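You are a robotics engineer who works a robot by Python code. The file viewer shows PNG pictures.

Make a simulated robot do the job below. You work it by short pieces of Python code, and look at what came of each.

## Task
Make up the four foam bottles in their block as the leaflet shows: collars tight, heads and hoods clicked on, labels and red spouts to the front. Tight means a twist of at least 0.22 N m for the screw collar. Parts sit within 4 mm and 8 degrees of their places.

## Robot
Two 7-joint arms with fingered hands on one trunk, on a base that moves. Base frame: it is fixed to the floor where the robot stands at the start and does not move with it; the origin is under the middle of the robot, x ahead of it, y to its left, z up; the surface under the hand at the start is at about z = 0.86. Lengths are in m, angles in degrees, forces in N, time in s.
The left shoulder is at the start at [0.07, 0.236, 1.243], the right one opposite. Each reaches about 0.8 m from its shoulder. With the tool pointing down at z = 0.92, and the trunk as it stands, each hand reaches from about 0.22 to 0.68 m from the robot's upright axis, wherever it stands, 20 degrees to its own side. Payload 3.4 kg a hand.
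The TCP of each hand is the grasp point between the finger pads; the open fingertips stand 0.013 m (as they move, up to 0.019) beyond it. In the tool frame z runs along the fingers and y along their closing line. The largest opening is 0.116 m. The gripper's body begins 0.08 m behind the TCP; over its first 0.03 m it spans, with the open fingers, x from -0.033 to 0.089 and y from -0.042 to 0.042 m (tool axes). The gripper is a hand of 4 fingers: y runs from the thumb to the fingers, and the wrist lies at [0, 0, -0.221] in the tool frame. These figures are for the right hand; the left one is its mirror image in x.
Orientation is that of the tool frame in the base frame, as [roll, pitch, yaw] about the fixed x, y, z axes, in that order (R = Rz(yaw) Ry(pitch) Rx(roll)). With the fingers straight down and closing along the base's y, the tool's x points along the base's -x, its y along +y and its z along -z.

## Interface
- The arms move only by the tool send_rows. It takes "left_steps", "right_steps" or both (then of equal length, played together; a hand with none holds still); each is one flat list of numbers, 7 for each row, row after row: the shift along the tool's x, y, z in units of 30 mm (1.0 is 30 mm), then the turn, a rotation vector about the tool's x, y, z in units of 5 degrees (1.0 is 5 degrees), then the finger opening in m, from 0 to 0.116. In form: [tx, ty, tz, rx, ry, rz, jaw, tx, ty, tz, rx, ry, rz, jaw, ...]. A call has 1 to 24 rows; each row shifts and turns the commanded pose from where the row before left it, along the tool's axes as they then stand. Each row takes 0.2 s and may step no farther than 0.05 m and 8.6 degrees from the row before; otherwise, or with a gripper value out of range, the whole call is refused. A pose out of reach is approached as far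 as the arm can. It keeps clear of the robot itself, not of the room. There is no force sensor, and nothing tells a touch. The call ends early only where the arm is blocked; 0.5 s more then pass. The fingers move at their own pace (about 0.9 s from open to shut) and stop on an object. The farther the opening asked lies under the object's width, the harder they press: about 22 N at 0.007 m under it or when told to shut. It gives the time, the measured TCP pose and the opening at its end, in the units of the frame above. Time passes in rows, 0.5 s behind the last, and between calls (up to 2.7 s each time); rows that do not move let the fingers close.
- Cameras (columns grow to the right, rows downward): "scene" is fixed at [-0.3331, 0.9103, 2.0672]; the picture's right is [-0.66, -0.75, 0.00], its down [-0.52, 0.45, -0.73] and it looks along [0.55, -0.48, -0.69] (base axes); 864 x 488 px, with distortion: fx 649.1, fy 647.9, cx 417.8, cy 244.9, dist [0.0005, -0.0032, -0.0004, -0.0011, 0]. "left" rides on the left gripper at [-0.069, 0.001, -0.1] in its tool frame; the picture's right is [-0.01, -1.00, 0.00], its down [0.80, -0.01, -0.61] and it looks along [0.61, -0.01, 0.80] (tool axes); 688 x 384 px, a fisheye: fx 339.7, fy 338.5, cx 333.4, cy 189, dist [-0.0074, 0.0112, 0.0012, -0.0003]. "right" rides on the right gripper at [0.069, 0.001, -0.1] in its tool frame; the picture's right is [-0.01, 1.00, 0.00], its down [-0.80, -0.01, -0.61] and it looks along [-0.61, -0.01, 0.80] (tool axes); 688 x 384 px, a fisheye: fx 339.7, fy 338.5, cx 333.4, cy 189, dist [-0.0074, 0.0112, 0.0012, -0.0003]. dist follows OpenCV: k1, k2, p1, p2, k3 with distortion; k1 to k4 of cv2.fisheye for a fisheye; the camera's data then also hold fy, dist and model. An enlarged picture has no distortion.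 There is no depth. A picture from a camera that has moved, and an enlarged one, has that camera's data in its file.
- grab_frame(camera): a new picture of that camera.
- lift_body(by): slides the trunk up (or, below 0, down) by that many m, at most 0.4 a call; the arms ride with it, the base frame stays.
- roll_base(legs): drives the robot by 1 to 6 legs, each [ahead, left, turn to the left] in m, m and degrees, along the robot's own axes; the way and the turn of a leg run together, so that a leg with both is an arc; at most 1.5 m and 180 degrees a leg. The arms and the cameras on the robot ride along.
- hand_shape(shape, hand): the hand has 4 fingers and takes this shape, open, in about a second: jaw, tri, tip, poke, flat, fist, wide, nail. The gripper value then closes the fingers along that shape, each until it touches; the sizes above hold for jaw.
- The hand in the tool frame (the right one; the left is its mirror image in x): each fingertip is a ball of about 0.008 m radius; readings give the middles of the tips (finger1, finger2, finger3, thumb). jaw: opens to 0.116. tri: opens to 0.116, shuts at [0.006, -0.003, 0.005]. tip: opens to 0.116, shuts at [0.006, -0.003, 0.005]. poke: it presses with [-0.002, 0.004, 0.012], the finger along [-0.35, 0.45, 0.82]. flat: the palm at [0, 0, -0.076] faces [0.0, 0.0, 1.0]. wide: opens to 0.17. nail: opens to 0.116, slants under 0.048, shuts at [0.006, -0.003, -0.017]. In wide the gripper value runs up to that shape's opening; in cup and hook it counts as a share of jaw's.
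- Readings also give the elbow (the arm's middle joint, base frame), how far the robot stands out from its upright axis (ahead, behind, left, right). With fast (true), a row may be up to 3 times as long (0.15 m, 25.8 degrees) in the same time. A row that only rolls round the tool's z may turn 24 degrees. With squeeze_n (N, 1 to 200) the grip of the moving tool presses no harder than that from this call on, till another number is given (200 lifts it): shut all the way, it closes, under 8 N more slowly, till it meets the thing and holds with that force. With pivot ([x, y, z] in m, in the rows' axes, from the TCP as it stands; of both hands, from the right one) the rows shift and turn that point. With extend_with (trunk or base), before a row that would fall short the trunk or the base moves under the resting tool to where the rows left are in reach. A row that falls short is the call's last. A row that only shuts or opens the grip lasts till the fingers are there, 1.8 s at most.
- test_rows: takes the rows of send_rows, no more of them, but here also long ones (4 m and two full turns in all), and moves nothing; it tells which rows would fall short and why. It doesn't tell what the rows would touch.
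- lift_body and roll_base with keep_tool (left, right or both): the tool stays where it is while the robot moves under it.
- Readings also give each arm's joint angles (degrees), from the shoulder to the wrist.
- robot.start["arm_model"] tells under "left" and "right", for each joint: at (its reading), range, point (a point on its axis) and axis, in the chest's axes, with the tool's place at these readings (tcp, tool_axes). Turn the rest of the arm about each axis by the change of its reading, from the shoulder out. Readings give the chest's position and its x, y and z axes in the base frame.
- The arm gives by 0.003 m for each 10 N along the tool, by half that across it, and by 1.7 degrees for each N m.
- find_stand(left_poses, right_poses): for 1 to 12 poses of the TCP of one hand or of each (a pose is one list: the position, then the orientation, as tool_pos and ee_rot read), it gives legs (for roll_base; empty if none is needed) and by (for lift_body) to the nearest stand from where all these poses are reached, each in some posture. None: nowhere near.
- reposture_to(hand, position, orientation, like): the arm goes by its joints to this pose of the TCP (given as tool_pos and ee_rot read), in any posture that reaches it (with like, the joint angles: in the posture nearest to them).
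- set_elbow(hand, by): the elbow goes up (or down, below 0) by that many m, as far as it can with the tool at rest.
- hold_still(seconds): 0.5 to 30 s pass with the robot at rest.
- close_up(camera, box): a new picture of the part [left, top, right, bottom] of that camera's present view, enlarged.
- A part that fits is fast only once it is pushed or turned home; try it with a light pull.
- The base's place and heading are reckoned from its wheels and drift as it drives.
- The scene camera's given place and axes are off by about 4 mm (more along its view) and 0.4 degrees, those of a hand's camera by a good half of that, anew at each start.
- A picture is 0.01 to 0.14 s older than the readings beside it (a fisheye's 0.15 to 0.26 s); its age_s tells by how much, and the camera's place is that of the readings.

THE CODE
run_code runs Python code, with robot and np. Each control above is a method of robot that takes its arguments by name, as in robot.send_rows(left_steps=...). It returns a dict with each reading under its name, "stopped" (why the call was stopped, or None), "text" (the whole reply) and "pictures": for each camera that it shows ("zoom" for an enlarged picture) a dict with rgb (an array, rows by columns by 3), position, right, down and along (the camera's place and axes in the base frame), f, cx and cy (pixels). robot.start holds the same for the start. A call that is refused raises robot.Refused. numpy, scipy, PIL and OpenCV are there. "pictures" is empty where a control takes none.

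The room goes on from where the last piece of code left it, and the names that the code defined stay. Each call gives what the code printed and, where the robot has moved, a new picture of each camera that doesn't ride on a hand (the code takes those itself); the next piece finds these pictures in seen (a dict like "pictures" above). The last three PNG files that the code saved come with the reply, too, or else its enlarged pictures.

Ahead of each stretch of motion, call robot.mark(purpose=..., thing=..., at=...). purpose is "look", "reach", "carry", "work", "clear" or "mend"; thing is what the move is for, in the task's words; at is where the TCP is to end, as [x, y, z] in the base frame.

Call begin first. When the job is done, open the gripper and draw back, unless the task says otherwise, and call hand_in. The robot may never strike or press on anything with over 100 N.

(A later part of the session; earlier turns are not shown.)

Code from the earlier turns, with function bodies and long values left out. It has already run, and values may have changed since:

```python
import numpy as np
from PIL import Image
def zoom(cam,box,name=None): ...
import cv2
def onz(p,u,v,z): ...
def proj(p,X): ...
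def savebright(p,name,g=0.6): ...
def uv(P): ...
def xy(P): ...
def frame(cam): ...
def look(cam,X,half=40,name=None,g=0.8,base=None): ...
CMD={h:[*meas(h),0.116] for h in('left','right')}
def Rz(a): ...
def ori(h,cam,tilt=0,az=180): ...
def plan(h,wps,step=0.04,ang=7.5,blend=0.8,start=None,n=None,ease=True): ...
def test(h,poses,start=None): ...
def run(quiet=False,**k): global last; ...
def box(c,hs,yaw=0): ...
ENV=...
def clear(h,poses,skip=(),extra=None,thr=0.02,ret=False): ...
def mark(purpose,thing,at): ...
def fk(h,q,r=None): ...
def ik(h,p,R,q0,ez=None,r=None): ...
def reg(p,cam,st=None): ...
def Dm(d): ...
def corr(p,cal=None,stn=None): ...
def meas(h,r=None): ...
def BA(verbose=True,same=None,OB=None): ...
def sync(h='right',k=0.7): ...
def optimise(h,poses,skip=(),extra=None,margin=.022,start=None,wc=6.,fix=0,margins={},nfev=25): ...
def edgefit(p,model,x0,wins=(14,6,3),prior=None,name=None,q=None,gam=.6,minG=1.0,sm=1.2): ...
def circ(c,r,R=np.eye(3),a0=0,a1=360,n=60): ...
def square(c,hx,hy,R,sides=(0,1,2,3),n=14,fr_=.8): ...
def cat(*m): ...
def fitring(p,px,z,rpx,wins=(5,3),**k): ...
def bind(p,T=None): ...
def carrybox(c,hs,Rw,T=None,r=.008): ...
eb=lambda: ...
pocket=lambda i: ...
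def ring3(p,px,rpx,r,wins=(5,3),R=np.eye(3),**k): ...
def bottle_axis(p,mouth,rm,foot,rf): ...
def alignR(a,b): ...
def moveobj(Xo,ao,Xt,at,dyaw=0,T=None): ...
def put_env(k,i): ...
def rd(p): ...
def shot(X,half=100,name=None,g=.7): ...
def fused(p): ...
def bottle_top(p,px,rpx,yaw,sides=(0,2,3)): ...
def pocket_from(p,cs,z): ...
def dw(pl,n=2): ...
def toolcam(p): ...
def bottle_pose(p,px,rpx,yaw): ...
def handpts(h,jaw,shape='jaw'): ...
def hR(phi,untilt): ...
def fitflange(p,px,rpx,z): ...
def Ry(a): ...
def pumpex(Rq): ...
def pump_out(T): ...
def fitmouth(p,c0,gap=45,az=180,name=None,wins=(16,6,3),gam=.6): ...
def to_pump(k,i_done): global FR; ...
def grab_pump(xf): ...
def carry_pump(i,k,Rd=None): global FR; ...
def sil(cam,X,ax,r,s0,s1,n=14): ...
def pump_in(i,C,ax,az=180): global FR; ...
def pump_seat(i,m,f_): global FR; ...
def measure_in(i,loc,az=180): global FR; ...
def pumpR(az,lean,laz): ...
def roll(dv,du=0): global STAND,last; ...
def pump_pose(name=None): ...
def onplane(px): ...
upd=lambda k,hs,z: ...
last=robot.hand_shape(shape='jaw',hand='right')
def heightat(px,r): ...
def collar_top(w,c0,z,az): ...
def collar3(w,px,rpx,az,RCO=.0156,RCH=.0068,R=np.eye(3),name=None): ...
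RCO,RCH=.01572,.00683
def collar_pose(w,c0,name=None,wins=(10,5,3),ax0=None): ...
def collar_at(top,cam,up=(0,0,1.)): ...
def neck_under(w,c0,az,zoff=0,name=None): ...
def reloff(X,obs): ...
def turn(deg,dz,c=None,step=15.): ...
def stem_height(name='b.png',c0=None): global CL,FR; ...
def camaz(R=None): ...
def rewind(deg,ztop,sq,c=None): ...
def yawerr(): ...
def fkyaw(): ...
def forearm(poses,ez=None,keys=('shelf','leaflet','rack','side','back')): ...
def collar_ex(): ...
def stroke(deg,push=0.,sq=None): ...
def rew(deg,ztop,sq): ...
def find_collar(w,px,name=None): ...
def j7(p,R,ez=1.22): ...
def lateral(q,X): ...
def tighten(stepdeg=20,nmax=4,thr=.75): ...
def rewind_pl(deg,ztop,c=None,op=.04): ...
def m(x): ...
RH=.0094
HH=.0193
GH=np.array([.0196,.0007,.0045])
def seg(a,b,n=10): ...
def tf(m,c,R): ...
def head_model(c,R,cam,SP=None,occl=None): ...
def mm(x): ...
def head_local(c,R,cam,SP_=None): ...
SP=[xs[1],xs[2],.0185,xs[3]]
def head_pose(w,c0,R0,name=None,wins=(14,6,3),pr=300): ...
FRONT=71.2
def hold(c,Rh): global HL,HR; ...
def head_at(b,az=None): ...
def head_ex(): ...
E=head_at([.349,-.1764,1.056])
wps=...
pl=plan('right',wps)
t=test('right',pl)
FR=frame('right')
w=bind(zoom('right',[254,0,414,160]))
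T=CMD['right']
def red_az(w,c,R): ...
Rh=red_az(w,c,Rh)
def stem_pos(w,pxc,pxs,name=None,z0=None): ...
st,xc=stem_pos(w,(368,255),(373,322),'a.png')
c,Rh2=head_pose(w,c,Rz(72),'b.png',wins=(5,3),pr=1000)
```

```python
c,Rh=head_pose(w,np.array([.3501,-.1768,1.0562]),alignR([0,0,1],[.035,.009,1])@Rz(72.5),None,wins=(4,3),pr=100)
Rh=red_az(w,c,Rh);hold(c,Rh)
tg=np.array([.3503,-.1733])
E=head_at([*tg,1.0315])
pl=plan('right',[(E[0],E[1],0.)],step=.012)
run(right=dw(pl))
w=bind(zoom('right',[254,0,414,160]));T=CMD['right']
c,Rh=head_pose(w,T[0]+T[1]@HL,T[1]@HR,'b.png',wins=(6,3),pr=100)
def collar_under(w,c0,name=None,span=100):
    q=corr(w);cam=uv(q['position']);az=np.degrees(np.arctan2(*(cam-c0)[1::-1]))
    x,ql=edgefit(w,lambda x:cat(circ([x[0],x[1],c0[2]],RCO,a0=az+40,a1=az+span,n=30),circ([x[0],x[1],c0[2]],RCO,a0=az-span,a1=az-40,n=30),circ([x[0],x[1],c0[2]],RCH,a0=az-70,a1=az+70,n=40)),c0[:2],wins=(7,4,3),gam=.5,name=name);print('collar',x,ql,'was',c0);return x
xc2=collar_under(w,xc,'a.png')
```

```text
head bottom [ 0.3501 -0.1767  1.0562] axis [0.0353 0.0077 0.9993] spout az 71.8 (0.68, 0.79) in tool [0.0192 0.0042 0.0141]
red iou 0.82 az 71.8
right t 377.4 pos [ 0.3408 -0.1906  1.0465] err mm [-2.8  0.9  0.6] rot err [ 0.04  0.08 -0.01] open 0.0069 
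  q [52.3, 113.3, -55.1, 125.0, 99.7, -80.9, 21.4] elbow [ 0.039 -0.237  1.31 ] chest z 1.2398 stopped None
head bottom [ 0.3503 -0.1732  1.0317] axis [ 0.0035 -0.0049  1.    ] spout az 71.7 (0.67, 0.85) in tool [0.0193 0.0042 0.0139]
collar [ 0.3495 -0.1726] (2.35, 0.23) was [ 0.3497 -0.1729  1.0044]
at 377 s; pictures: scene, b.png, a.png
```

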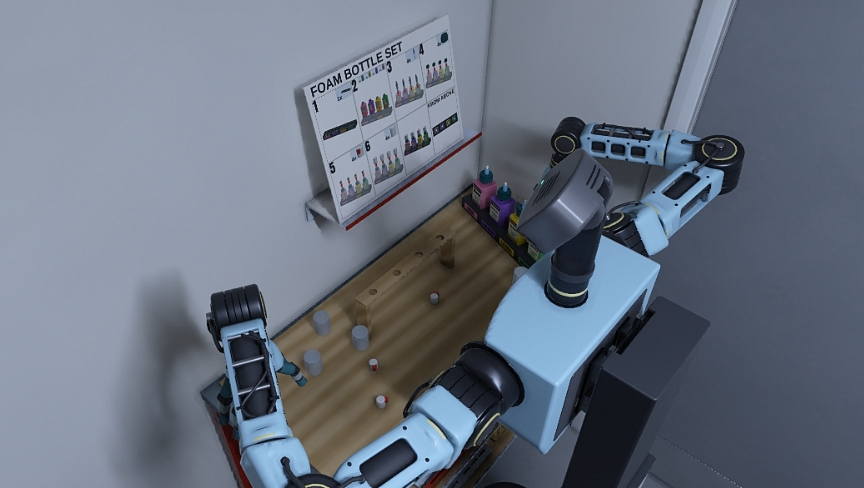

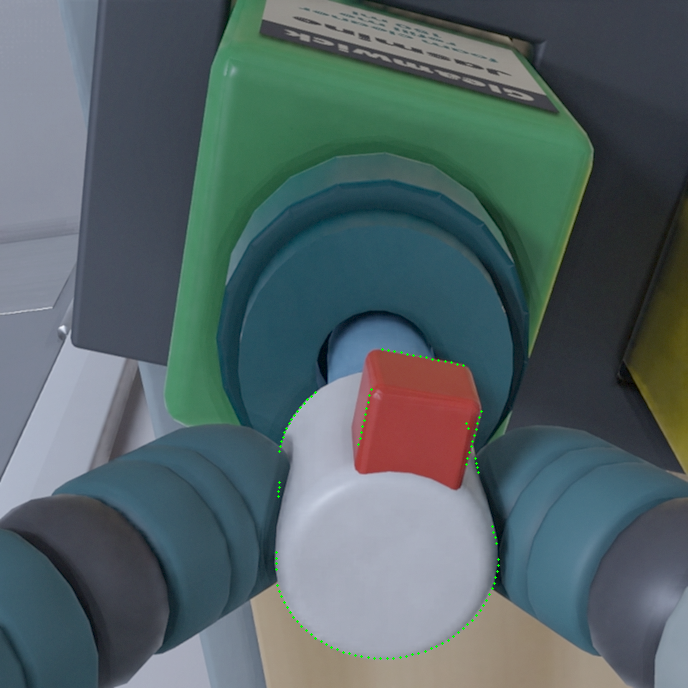

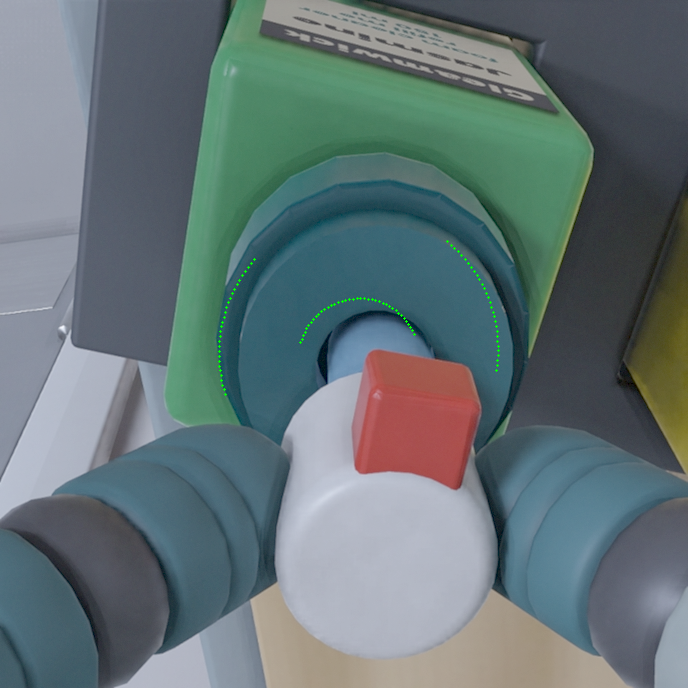

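```python
def collar_under(w,px,z,name=None,span=110):
    q=corr(w);cam=uv(q['position']);c0=uv(onz(q,*px,z));az=np.degrees(np.arctan2(*(cam-c0)[1::-1]))
    M=lambda x:cat(circ(x,RCO,a0=az+55,a1=az+span,n=30),circ(x,RCO,a0=az-span,a1=az-55,n=30),circ(x,RCH,a0=az-40,a1=az+90,n=40))
    x,ql=edgefit(w,lambda x:M([x[0],x[1],z]),c0[:2],wins=(7,4,3),gam=.5,name=name);x3,q3=edgefit(w,M,[*x,z],wins=(3,),gam=.5);print('collar',x,ql,'3d',x3,q3);return x,x3
w=bind(zoom('right',[254,0,414,160]))
xc2,x3=collar_under(w,(377,364),1.0045,'a.png')
```

```text
collar [ 0.3513 -0.1741] (1.05, 0.72) 3d [ 0.3513 -0.1745  1.0032] (0.29, 0.86)
at 377 s; pictures: a.png
```

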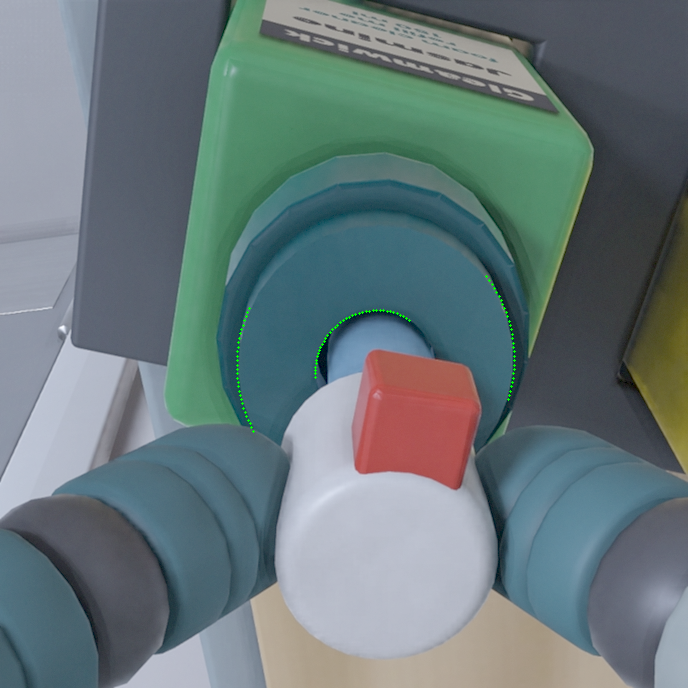

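```python
T=CMD['right'];sh=np.array([.3519,-.1747,0])-[*c[:2],0]
p1=T[0]+sh+[0,0,-.001];p2=p1+[0,0,-.0035];p3=p2+[0,0,-.003]
run(right=dw([(p1,T[1],0.),(p1,T[1],0.),(p2,T[1],0.),(p3,T[1],0.)],2));print(last['right_fingertips'])
def head_state(name='b.png',xc=None):
    global w,c,Rh
    w=bind(zoom('right',[254,0,414,160]));T=CMD['right']
    c,Rh=head_pose(w,T[0]+T[1]@HL,T[1]@HR,name,wins=(8,4,3),pr=100)
    savebright(w,'a.png',.6)
head_state()
px=proj(corr(w),xy(x3))[0];print(px)
xc2,x3b=collar_under(w,px,x3[2],'a.png',span=95)
```

```text
right t 378.7 pos [ 0.3436 -0.1931  1.04  ] err mm [-1.7  0.   1.6] rot err [ 0.04  0.08 -0.01] open 0.0064 
  q [51.6, 112.5, -55.7, 124.4, 98.9, -80.0, 21.5] elbow [ 0.041 -0.237  1.304] chest z 1.2417 stopped None
[[0.019, 0.0182, 0.0042], [-0.0188, 0.0047, 0.0039], [-0.0189, -0.0065, 0.0034], [0.0187, -0.0108, 0.0034]]
head bottom [ 0.3515 -0.1749  1.0244] axis [-0.017   0.0209  0.9996] spout az 71.8 (0.59, 0.85) in tool [0.0191 0.0038 0.0137]
[362.3238 383.9834]
collar [ 0.3508 -0.1746] (0.31, 0.8) 3d [ 0.3508 -0.1745  1.0035] (0.36, 0.83)
at 379 s; pictures: scene, b.png, a.png
```

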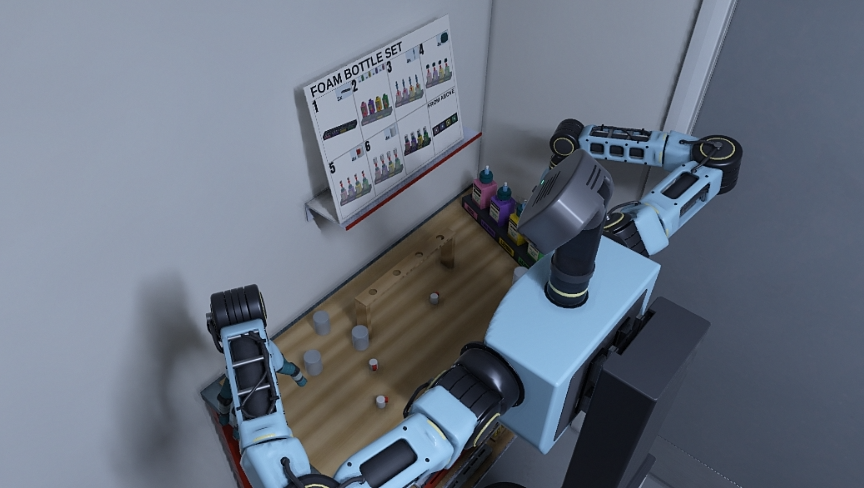

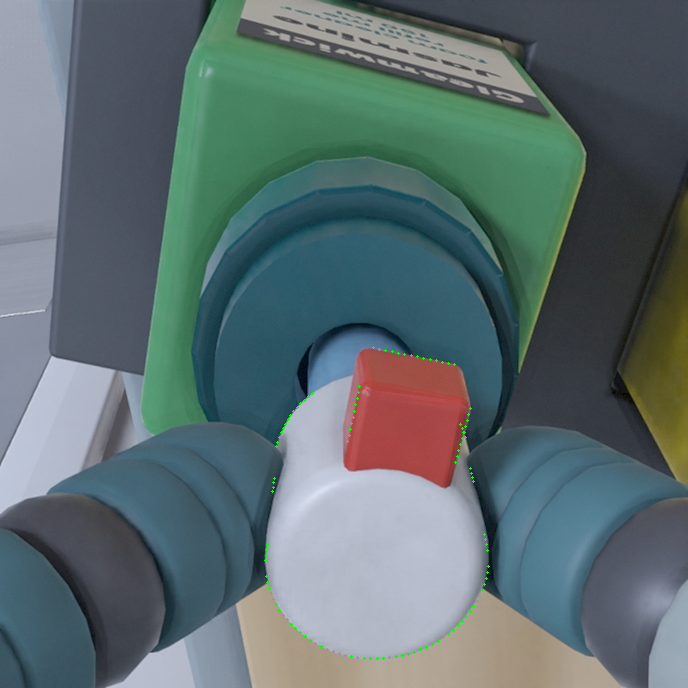

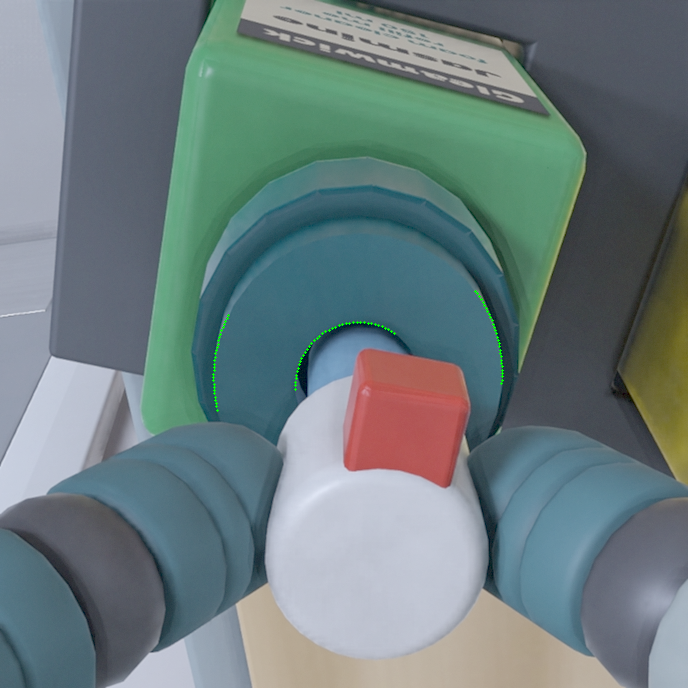

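```python
def hstate(name='b.png',span=95):
    global w,c,Rh,x3,HL,HR
    w=bind(zoom('right',[254,0,414,160]));T=CMD['right']
    c,Rh=head_pose(w,T[0]+T[1]@HL,T[1]@HR,name,wins=(10,5,3),pr=100)
    _,x3=collar_under(w,proj(corr(w),xy(x3))[0],x3[2],'a.png',span=span)
    print('head over collar %.1f mm'%((c[2]-x3[2])*1000),'offset',((c-x3)[:2]*1000).round(1),last['right_fingertips'])
x3=x3b;T=CMD['right']
mark('work','head on the jasmine bottle',T[0]+[0,0,-.008])
p=T[0]+[-.0003,0,-.0045]
run(right=dw([((p+T[0])/2,T[1],0.),(p,T[1],0.)],2),squeeze_n=16)
hstate()
```

```text
right t 379.6 pos [ 0.3447 -0.1932  1.0373] err mm [-0.3 -0.2  3.4] rot err [ 0.13 -0.03 -0.01] open 0.0074 
  q [51.4, 112.5, -56.2, 124.2, 98.7, -79.4, 21.2] elbow [ 0.042 -0.241  1.307] chest z 1.2417 stopped None
head bottom [ 0.3508 -0.1747  1.0213] axis [0.0174 0.0223 0.9996] spout az 71.0 (0.65, 0.87) in tool [0.0191 0.0035 0.0123]
collar [ 0.3501 -0.1739] (1.08, 0.57) 3d [ 0.3501 -0.1744  1.0017] (0.42, 0.83)
head over collar 19.6 mm offset [ 0.7 -0.3] [[0.0194, 0.0176, 0.0034], [-0.0188, 0.0047, 0.0039], [-0.0185, -0.0048, 0.0036], [0.0187, -0.0108, 0.0034]]
at 380 s; pictures: scene, b.png, a.png
```

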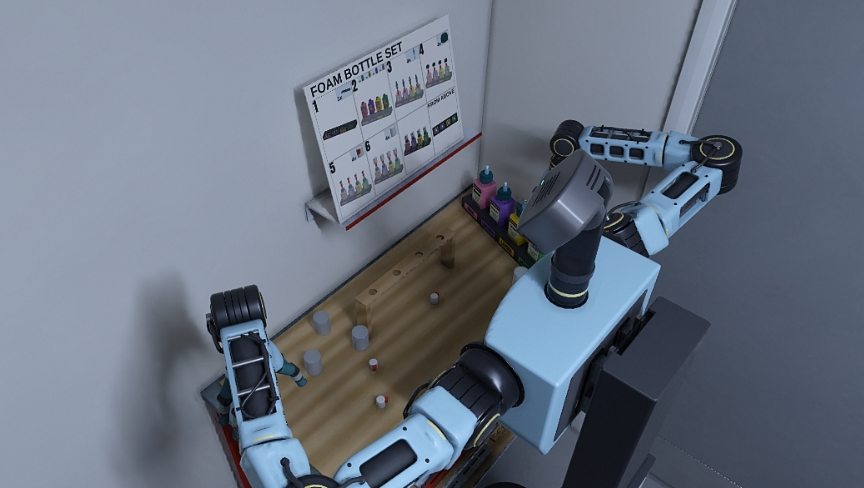

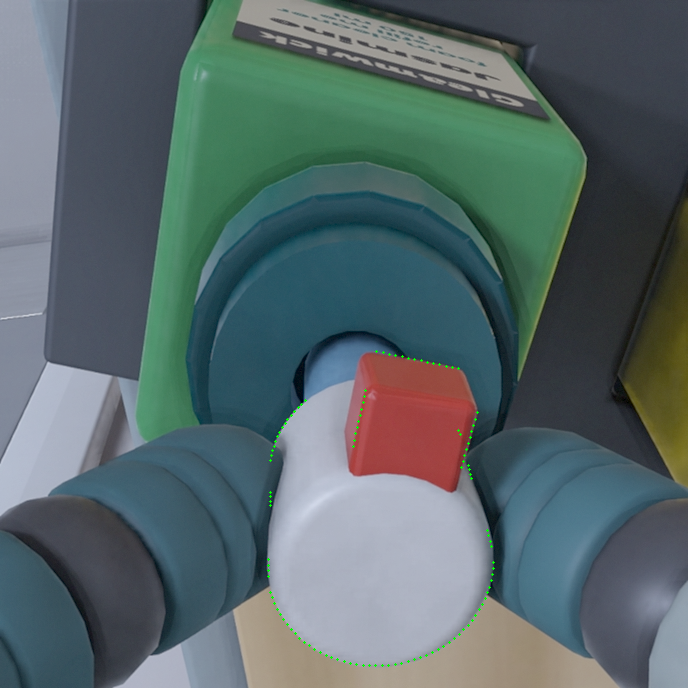

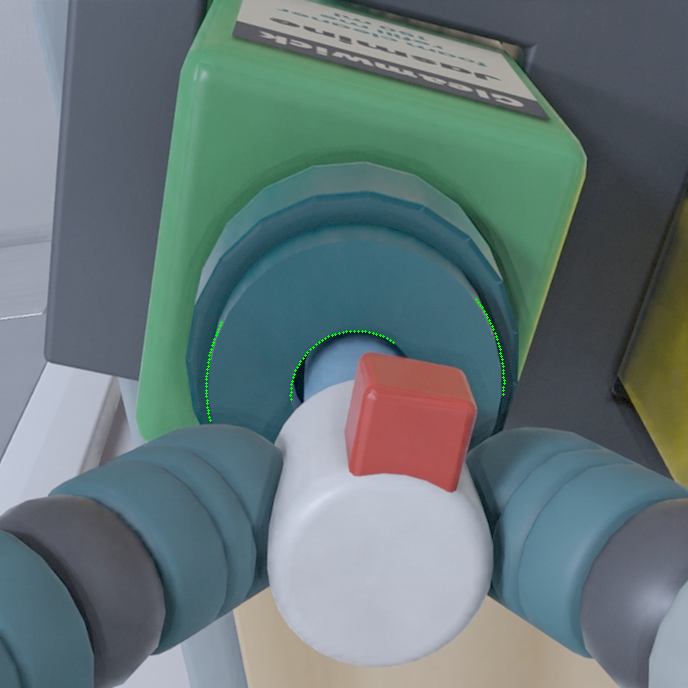

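```python
def push(d,sq=None,name='b.png'):
    T=CMD['right'];n=int(np.ceil(abs(d)/.003))
    run(right=dw([(T[0]+[0,0,-d*(i+1)/n],T[1],0.) for i in range(n)],2),**({'squeeze_n':sq} if sq else {}))
    global x3,HL,HR
    T=CMD['right'];HR=T[1].T@Rh
    hstate(name);HL=T[1].T@(c-T[0])
HL=CMD['right'][1].T@(c-CMD['right'][0])
push(.004)
```

```text
right t 380.6 pos [ 0.3447 -0.1925  1.0329] err mm [-0.3  0.6  3. ] rot err [ 0.13 -0.03 -0.01] open 0.0082 
  q [51.2, 112.5, -56.7, 124.3, 98.4, -78.6, 21.2] elbow [ 0.041 -0.24   1.305] chest z 1.2399 stopped None
head bottom [ 0.3509 -0.1752  1.0188] axis [0.0022 0.0611 0.9981] spout az 70.3 (0.62, 0.83) in tool [0.0187 0.0037 0.0108]
collar [ 0.3503 -0.1746] (0.8, 0.82) 3d [ 0.3503 -0.1748  1.0009] (0.41, 0.79)
head over collar 17.9 mm offset [ 0.7 -0.4] [[0.0194, 0.0176, 0.0034], [-0.0188, 0.0047, 0.0039], [-0.0185, -0.0048, 0.0036], [0.0187, -0.0108, 0.0034]]
at 381 s; pictures: scene, b.png, a.png
```

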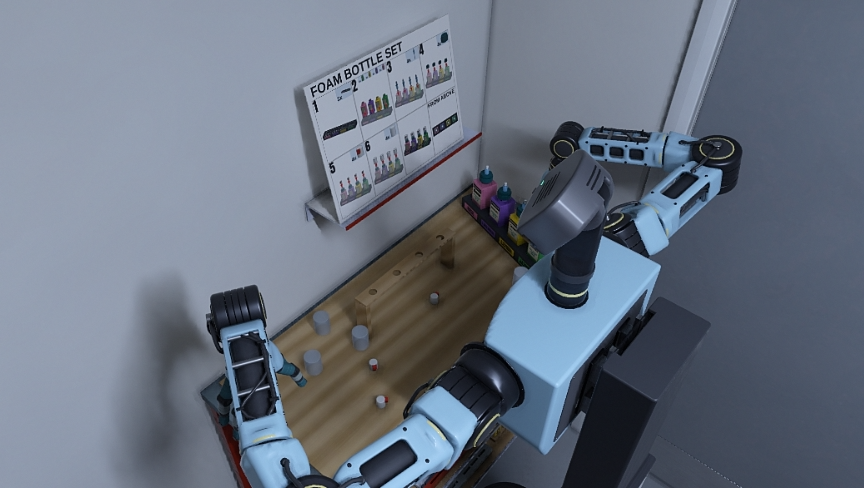

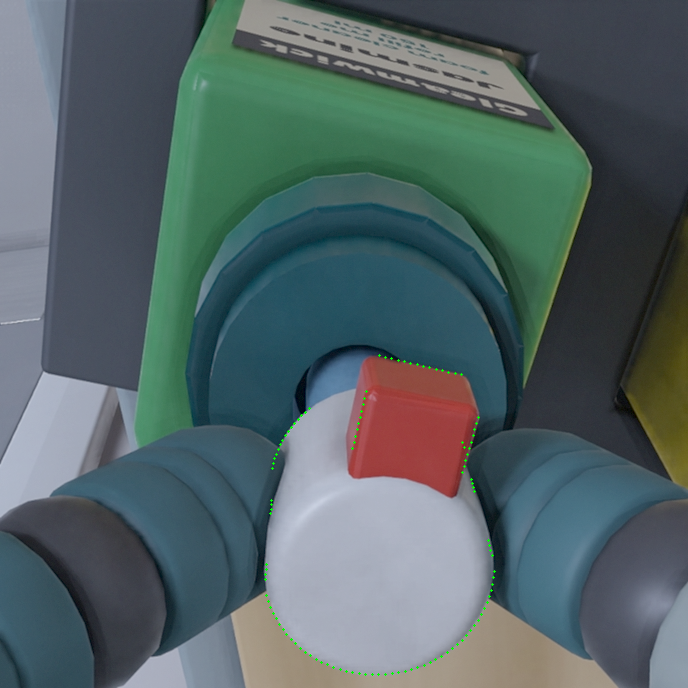

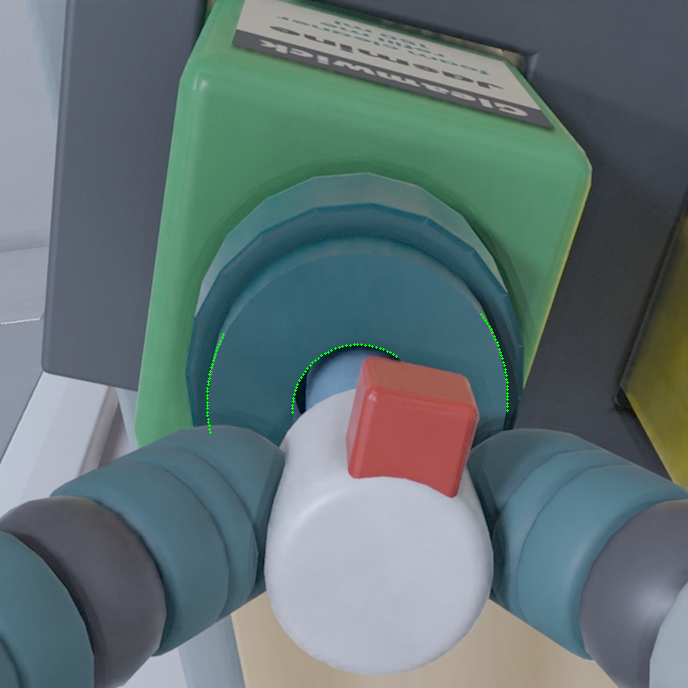

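```python
push(.004,22)
```

```text
right t 381.6 pos [ 0.3444 -0.1931  1.0288] err mm [-0.5 -0.   2.9] rot err [ 0.13 -0.03 -0.01] open 0.0083 
  q [50.9, 112.3, -57.2, 124.2, 98.0, -78.0, 21.3] elbow [ 0.046 -0.243  1.308] chest z 1.2398 stopped None
head bottom [ 0.3508 -0.175   1.016 ] axis [-0.0174  0.0507  0.9986] spout az 68.1 (0.63, 0.84) in tool [0.0188 0.0036 0.0096]
collar [ 0.3501 -0.1746] (0.37, 0.69) 3d [ 0.3501 -0.1745  1.0013] (0.56, 0.72)
head over collar 14.7 mm offset [ 0.7 -0.6] [[0.0186, 0.0174, 0.0036], [-0.0188, 0.0047, 0.0039], [-0.0189, -0.0053, 0.0027], [0.0187, -0.0108, 0.0034]]
at 382 s; pictures: scene, b.png, a.png
```

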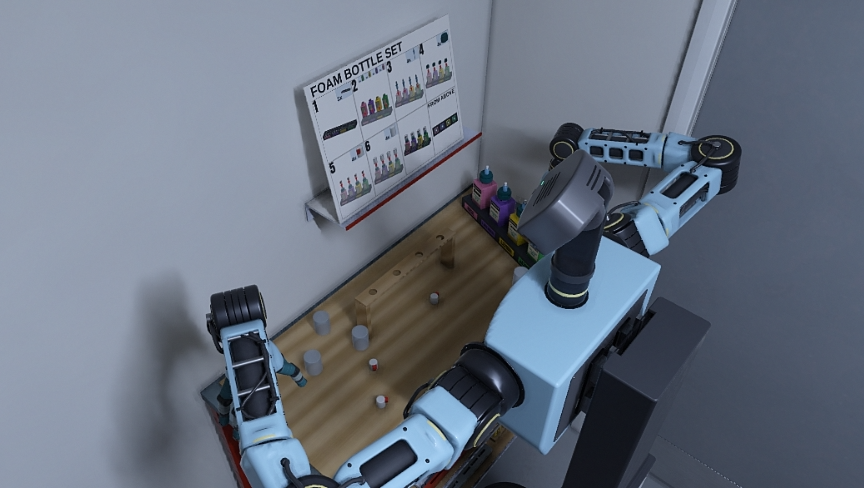

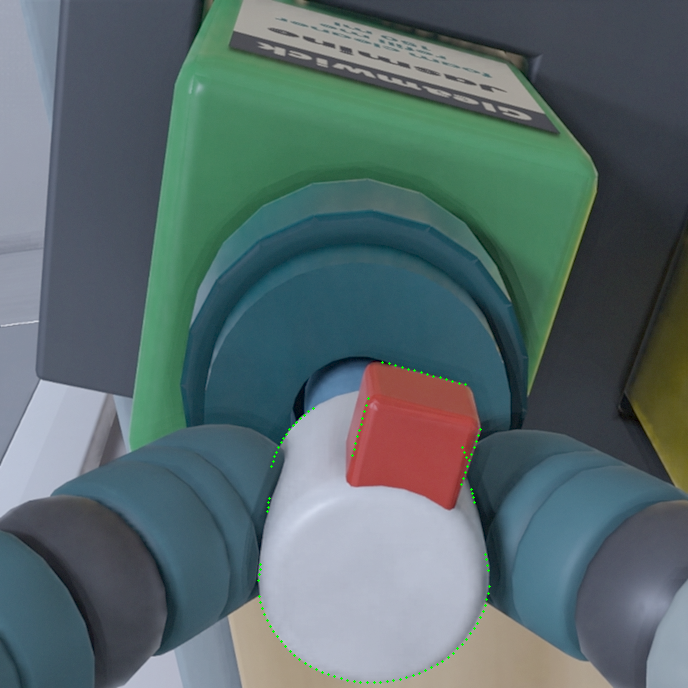

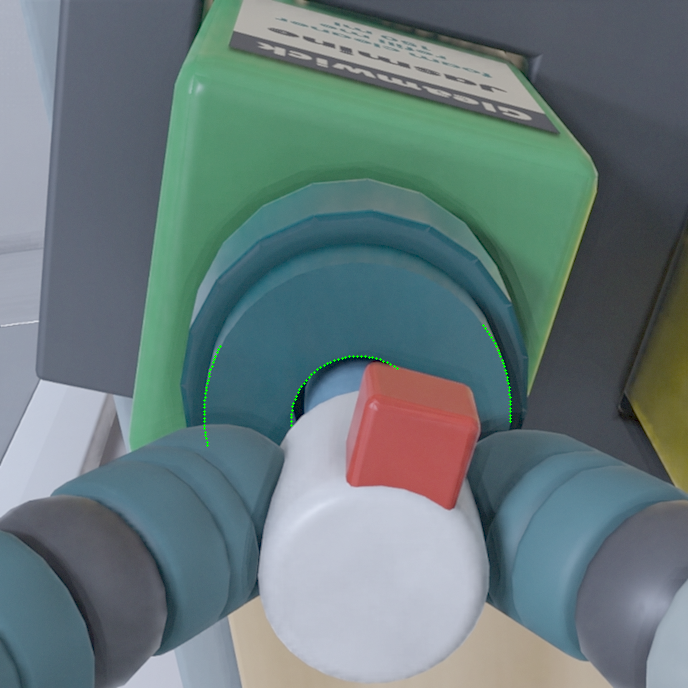

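```python
T=CMD['right'];cx=c[:2].copy();Rh=Rz(2.5)@Rh
g=turn(-2.5,.0018)
run(right=dw(g+[(g[-1][0]+[0,0,-.0018],g[-1][1],0.)],2))
T=CMD['right'];HR=T[1].T@Rh;hstate();HL=T[1].T@(c-T[0]);red_az(w,c,Rh)
```

```text
right t 382.6 pos [ 0.346  -0.1933  1.029 ] err mm [ 0.2 -0.   6.7] rot err [ 0.11 -0.33 -0.21] open 0.0083 
  q [50.8, 112.4, -57.5, 124.3, 97.7, -77.4, 19.0] elbow [ 0.046 -0.243  1.308] chest z 1.2399 stopped None
head bottom [ 0.3509 -0.1751  1.0126] axis [-0.0176  0.0346  0.9992] spout az 69.4 (0.68, 0.74) in tool [0.0187 0.0037 0.0094]
collar [ 0.3502 -0.1737] (1.72, 0.44) 3d [ 0.3502 -0.1746  0.9987] (0.46, 0.72)
head over collar 13.9 mm offset [ 0.7 -0.5] [[0.0186, 0.0174, 0.0036], [-0.0188, 0.0047, 0.0039], [-0.0189, -0.0053, 0.0027], [0.0188, -0.0105, 0.0036]]
red iou 0.82 az 69.4
at 383 s; pictures: scene, b.png, a.png
```

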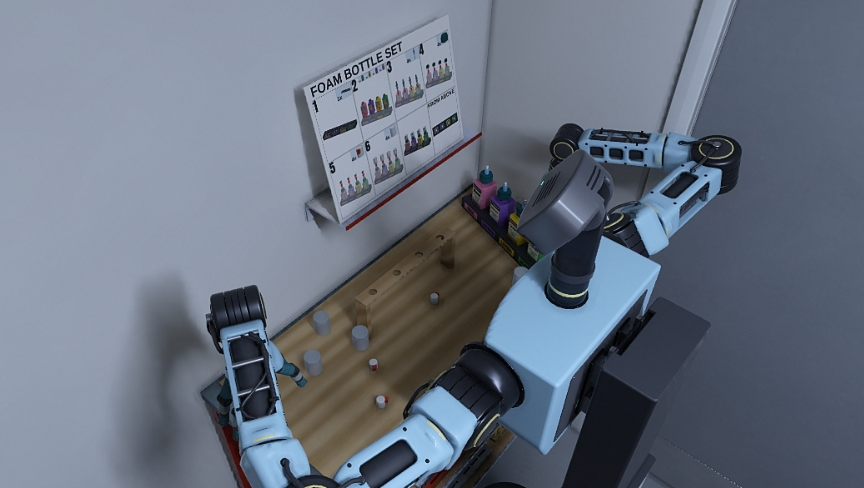

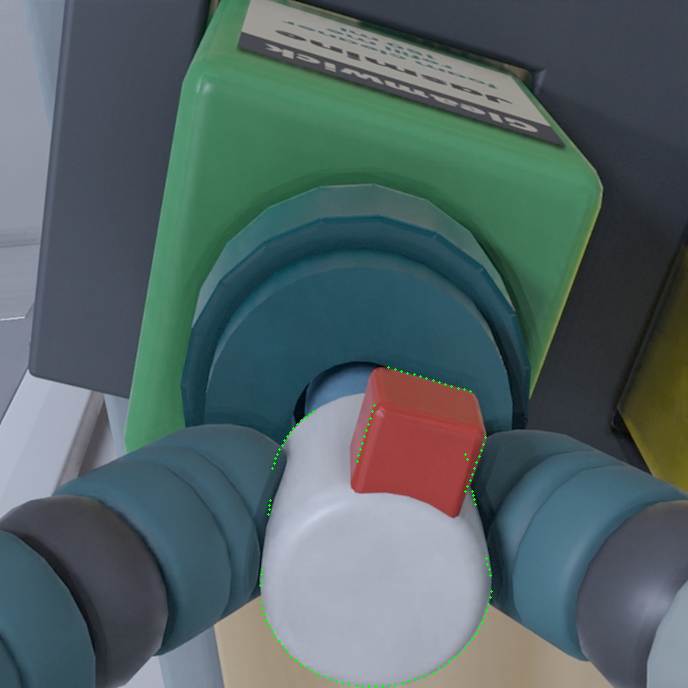

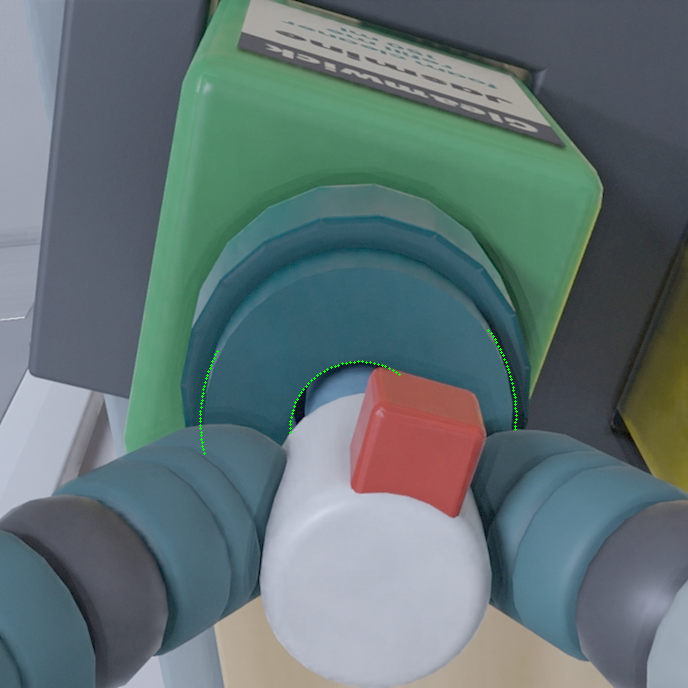

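```python
z=zoom('scene',[330,140,400,215]);savebright(z,'a.png',.8)
z=zoom('scene',[335,172,375,208]);savebright(z,'b.png',.8)
z=zoom('scene',[365,125,440,190]);savebright(z,'c.png',.8)
```

```text
at 383 s; pictures: a.png, b.png, c.png
```

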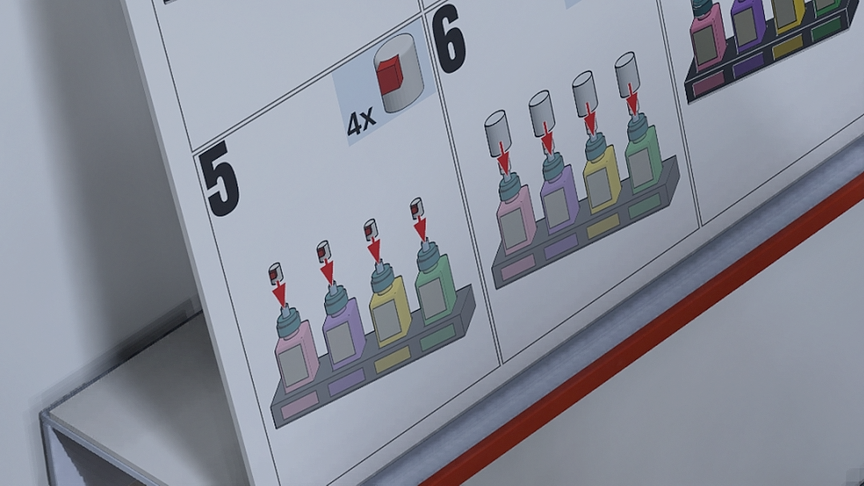

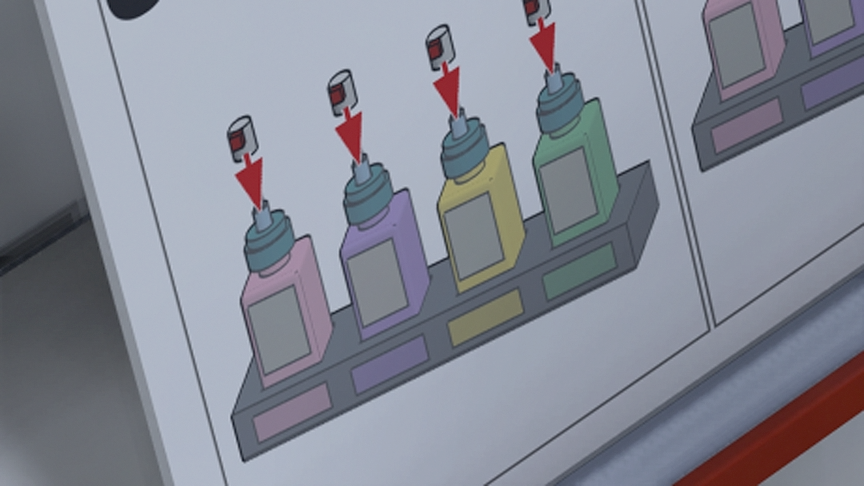

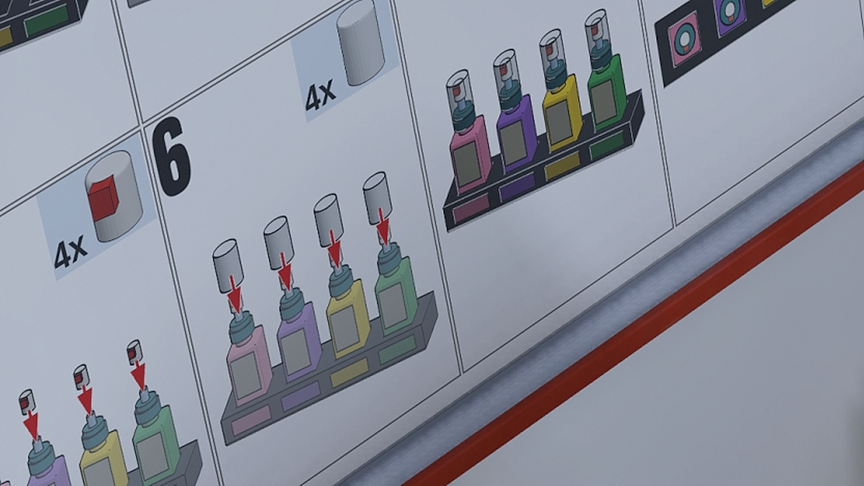

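```python
T=CMD['right'];z_home=T[0][2];x3=x3+[0,0,.007]
push(-.009);red_az(w,c,Rh)
```

```text
right t 383.6 pos [ 0.3452 -0.1941  1.0319] err mm [-0.6 -0.8  0.6] rot err [ 0.12 -0.23  0.09] open 0.0082 
  q [51.0, 112.8, -56.9, 124.6, 98.2, -78.1, 18.9] elbow [ 0.043 -0.234  1.306] chest z 1.2417 stopped None
head bottom [ 0.3506 -0.1748  1.0209] axis [-0.0131  0.0248  0.9996] spout az 70.4 (0.74, 0.8) in tool [0.019  0.0034 0.0101]
collar [ 0.3503 -0.1745] (0.87, 0.66) 3d [ 0.3503 -0.1742  1.0068] (0.51, 0.77)
head over collar 14.1 mm offset [ 0.4 -0.6] [[0.0186, 0.0174, 0.0036], [-0.0188, 0.0047, 0.0039], [-0.0189, -0.0053, 0.0027], [0.0192, -0.011, 0.0039]]
red iou 0.81 az 70.4
at 384 s; pictures: scene, b.png, a.png
```

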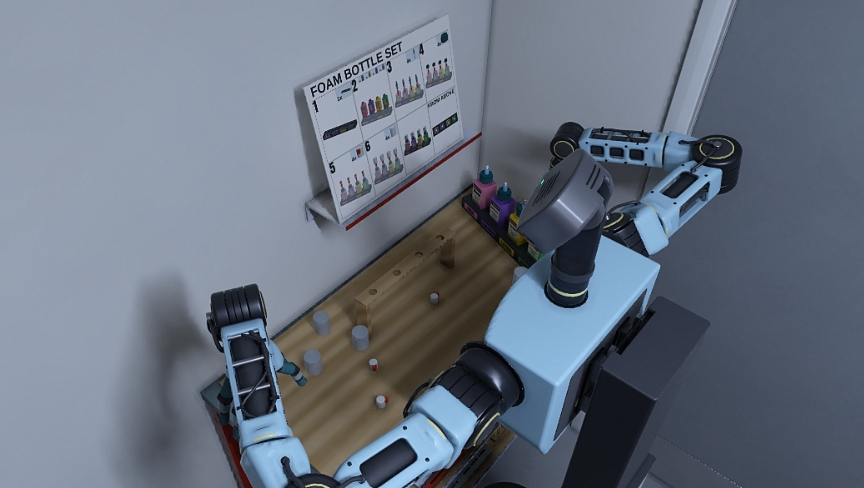

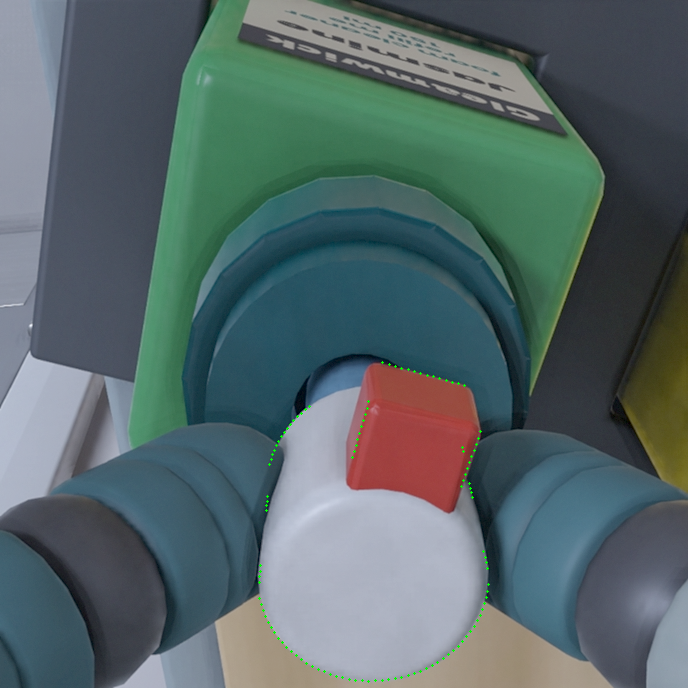

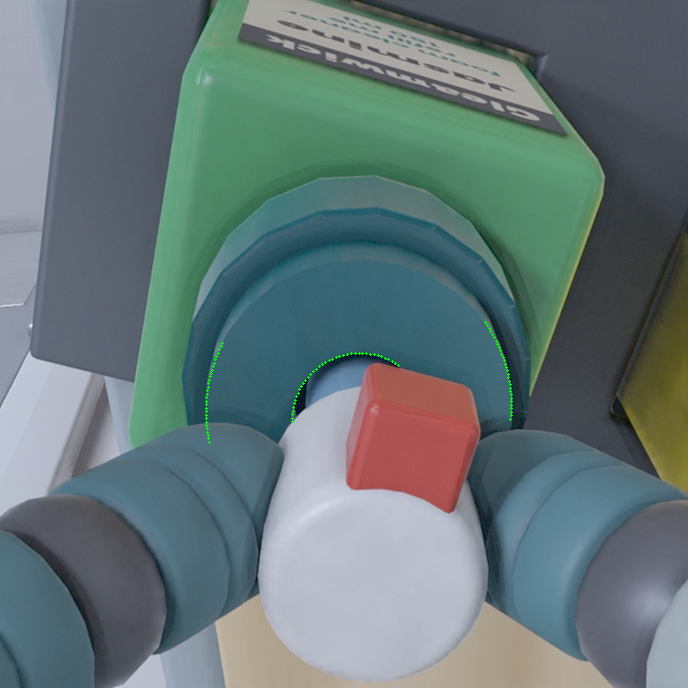

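```python
s=reg(frame('scene'),'scene');HEADS={};ims=[]
for k,X,a in (('C',[.469,.099],277),('A',[.367,.399],227),('B',[.445,.340],157)):
    z=reg(look('scene',xy(np.array([*X,.88])),20,None,.7,base=corr(s)),'scene');q=corr(z);cam=uv(q['position'])
    cb=np.array([*X,.868]);R0=Rz(a)
    for it in range(2):
        M=head_local(cb,R0,cam);M=(M[0][:-34],M[1][:-34])
        x,ql=edgefit(z,lambda x:tf(M,np.array([x[0],x[1],.868]),R0),cb[:2],wins=(20,10,4) if it==0 else (5,3),name='t.png');cb=np.array([*x,.868])
    print(k,cb,ql)
    for it in range(2): R0=red_az(z,cb,R0)
    HEADS[k]=(cb,camaz(R0));ims.append(np.asarray(Image.open('t.png'))[:,232:632])
Image.fromarray(np.hstack(ims)).save('a.png')
```

```text
C [0.4713 0.0988 0.868 ] (0.84, 0.72)
red iou 0.72 az -80.5
red iou 0.72 az -80.5
A [0.3679 0.3992 0.868 ] (0.98, 0.58)
red iou 0.86 az -130.0
red iou 0.86 az -130.0
B [0.4469 0.3394 0.868 ] (0.36, 0.94)
red iou 0.79 az 148.0
red iou 0.79 az 148.0
at 384 s; pictures: t.png, a.png
```

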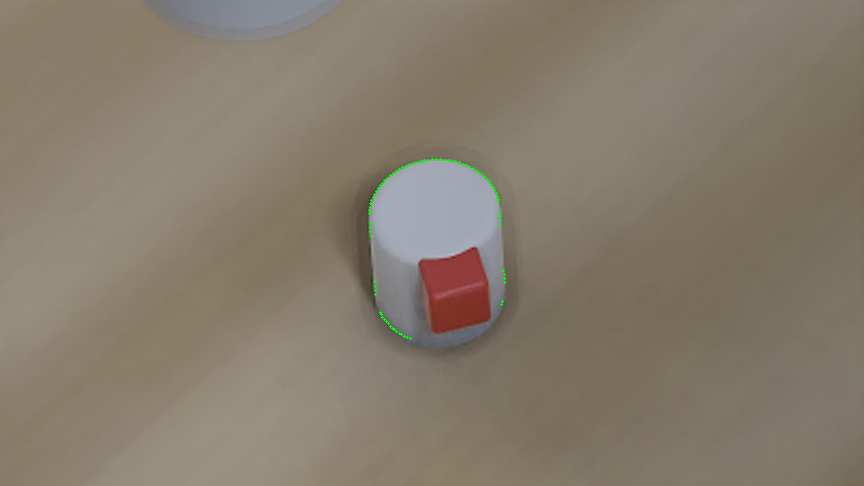

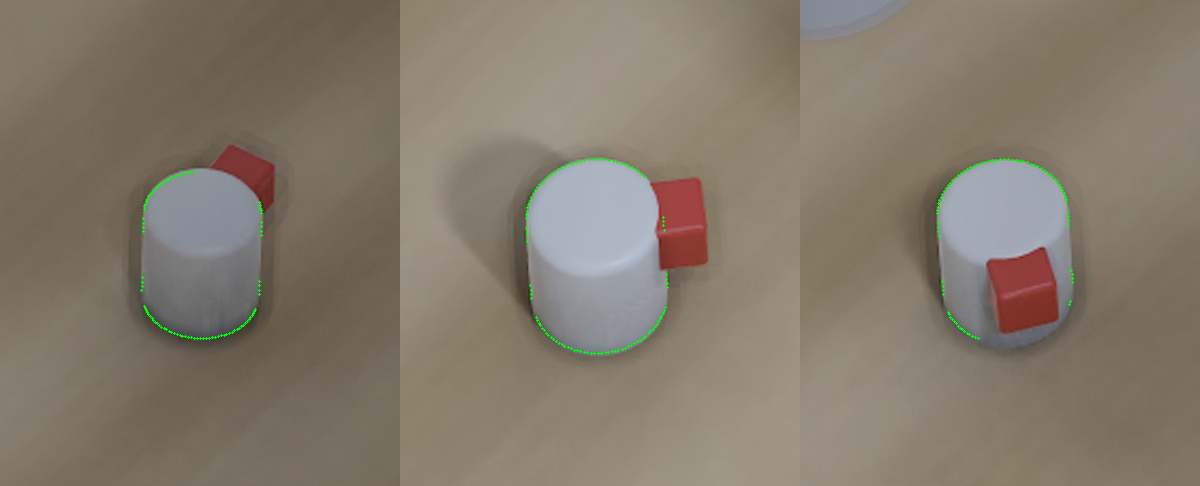

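```python
for k,(cb,a) in HEADS.items(): ENV['head'+k]=box([cb[0],cb[1],.878],[.008,.008,.01])
ENV['top3']=box([.350,-.175,1.028],[.009,.009,.011])
cb,a=HEADS['C']
for az in (80,90,100,110,120):
    for tl in (6,9,12,15):
        R=ori('right',az,tl,180);G=(cb+[0,0,.0125]-R@GH,R,.034)
        d=clear('right',[G,(G[0]-R[:,2]*.04,R,.034)],skip=('headC',),ret=True)
        print(az,tl,sorted([(v[0],k) for k,v in d.items()])[:3])
```

```text
80 6 [(-0.0082, 'rack'), (-0.0003, 'table'), (0.056, 'legR')]
80 9 [(-0.0096, 'rack'), (-0.002, 'table'), (0.056, 'legR')]
80 12 [(-0.0062, 'rack'), (-0.0036, 'table'), (0.0561, 'legR')]
80 15 [(-0.0053, 'table'), (-0.0012, 'rack'), (0.0564, 'legR')]
90 6 [(-0.0089, 'rack'), (0.0003, 'table'), (0.0637, 'legR')]
90 9 [(-0.0099, 'rack'), (-0.001, 'table'), (0.0637, 'legR')]
90 12 [(-0.0071, 'rack'), (-0.0023, 'table'), (0.0637, 'legR')]
90 15 [(-0.0036, 'table'), (-0.002, 'rack'), (0.0637, 'legR')]
100 6 [(-0.0138, 'rack'), (0.0004, 'table'), (0.0682, 'legR')]
100 9 [(-0.0108, 'rack'), (-0.0009, 'table'), (0.069, 'legR')]
100 12 [(-0.0128, 'rack'), (-0.0022, 'table'), (0.0701, 'legR')]
100 15 [(-0.0078, 'rack'), (-0.0035, 'table'), (0.0715, 'legR')]
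110 6 [(-0.0133, 'rack'), (0.0005, 'table'), (0.0696, 'legR')]
110 9 [(-0.0115, 'rack'), (-0.0007, 'table'), (0.0722, 'legR')]
110 12 [(-0.0137, 'rack'), (-0.002, 'table'), (0.0737, 'legR')]
110 15 [(-0.012, 'rack'), (-0.0032, 'table'), (0.0736, 'legR')]
120 6 [(-0.0131, 'rack'), (0.0007, 'table'), (0.0686, 'legR')]
120 9 [(-0.0119, 'rack'), (-0.0004, 'table'), (0.0687, 'legR')]
120 12 [(-0.0142, 'rack'), (-0.0016, 'table'), (0.0687, 'legR')]
120 15 [(-0.0144, 'rack'), (-0.0027, 'table'), (0.0686, 'legR')]
at 384 s; pictures: none, as the robot has not moved
```

```python
T=CMD['right'];p0=T[0]+[0,0,-.0042];S0=[p0,T[1],.036]
Rc_=ori('right',90,10.5,180);Gc=cb+[0,0,.0145]-Rc_@GH
Pc=Gc+[-.004,-.019,.012]
print(clear('right',[(Gc,Rc_,.033)],skip=('headC',),thr=.03))
wps=[(p0+[0,0,.03],None,.036,.025),([.36,-.13,1.06],ori('right',87),.034),([.425,-.02,.98],ori('right',90,8,180),.033),(Pc+[-.012,-.022,.018],Rc_,.033,.03),(Pc,Rc_,.033,.02)]
pl=plan('right',wps,start=S0)
clear('right',pl,thr=.025);forearm(pl,ez=1.2);t=test('right',pl);assert 'every row' in t,t
cl=clear('right',pl,skip=('top3','in3','coll3','greenN','headC','table'),ret=True)
if min(v[0] for v in cl.values())>.009:
    mark('clear','head on the jasmine bottle',pl[1][0])
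    run(right=[(p0,T[1],0.),(p0,T[1],0.),tuple(S0)]+pl[:3],quiet=True)
    mark('reach','head for the lemon bottle',Gc)
    run(right=dw(pl[3:]))
    FR=frame('right');savebright(FR,'a.png',.6)
    w=bind(zoom('right',[274,0,394,120]))
    c,Rh=head_pose(w,cb,Rz(a),'b.png',wins=(40,20,8,4),pr=3000)
    s=reg(frame('scene'),'scene');z=reg(look('scene',xy(np.array([.48,.08,.95])),70,'c.png',.7,base=corr(s)),'scene')
```

```text
clear: {'table': (0.0004, 0, [-0.019, -0.024, 0.005]), 'rack': (0.0083, 0, [-0.019, 0.035, -0.072])}
None
clear: {'table': (0.0124, 12, [-0.019, -0.024, 0.005]), 'rack': (0.0019, 10, [-0.019, 0.049, -0.045]), 'legR': (0.0154, 9, [-0.019, 0.049, -0.045]), 'headC': (0.0103, 12, [0.019, 0.024, 0.005]), 'in3': (0.0105, 0, [0.019, 0.026, 0.005]), 'coll3': (0.0212, 0, [0.019, 0.026, 0.005]), 'top3': (0.0051, 0, [0.019, 0.026, 0.005])}
forearm {'shelf': (0.096, 12), 'leaflet': (0.125, 12), 'rack': (0.11, 12), 'side': (0.061, 2), 'back': (0.219, 12)} 
 qmin [ 121.   99. -280.  117.   65. -105.   20.] qmax [ 258.  125. -112.  130.   88.  -71.   66.] end [ 258.  125. -280.  117.   65.  -71.   66.]
at 384 s; pictures: scene
```

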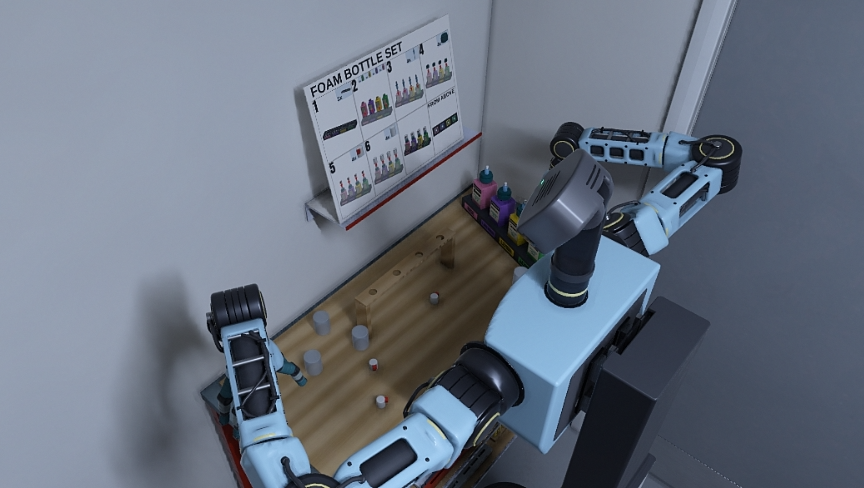

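```python
Pc=Gc+[-.004,-.020,.008]
wps=[(p0+[0,0,.03],None,.036,.025),([.36,-.13,1.06],ori('right',87),.034),([.405,-.03,.98],ori('right',90,8,180),.033),(Pc+[-.028,-.034,.014],Rc_,.033,.03),(Pc,Rc_,.033,.02)]
pl=plan('right',wps,start=S0)
clear('right',pl,thr=.025);t=test('right',pl);assert 'every row' in t,t
cl=clear('right',pl,skip=('top3','in3','coll3','greenN','headC','table'),ret=True)
if min(v[0] for v in cl.values())>.007:
    mark('clear','head on the jasmine bottle',pl[1][0])
    run(right=[(p0,T[1],0.),(p0,T[1],0.),tuple(S0)]+pl[:3],quiet=True)
    mark('reach','head for the lemon bottle',Gc)
    run(right=dw(pl[3:]))
    FR=frame('right');savebright(FR,'a.png',.6)
    w=bind(zoom('right',[274,0,394,120]))
    c,Rh=head_pose(w,cb,Rz(a),'b.png',wins=(40,20,8,4),pr=3000)
    s=reg(frame('scene'),'scene');z=reg(look('scene',xy(np.array([.48,.08,.95])),70,'c.png',.7,base=corr(s)),'scene')
```

```text
clear: {'table': (0.0084, 12, [-0.019, -0.024, 0.005]), 'rack': (0.0069, 12, [-0.019, 0.035, -0.072]), 'legR': (0.0221, 9, [-0.019, 0.049, -0.045]), 'headC': (0.0092, 12, [0.019, 0.024, 0.005]), 'in3': (0.0106, 0, [0.019, 0.026, 0.005]), 'coll3': (0.0217, 0, [0.019, 0.026, 0.005]), 'top3': (0.0051, 0, [0.019, 0.026, 0.005])}
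at 384 s; pictures: scene
```

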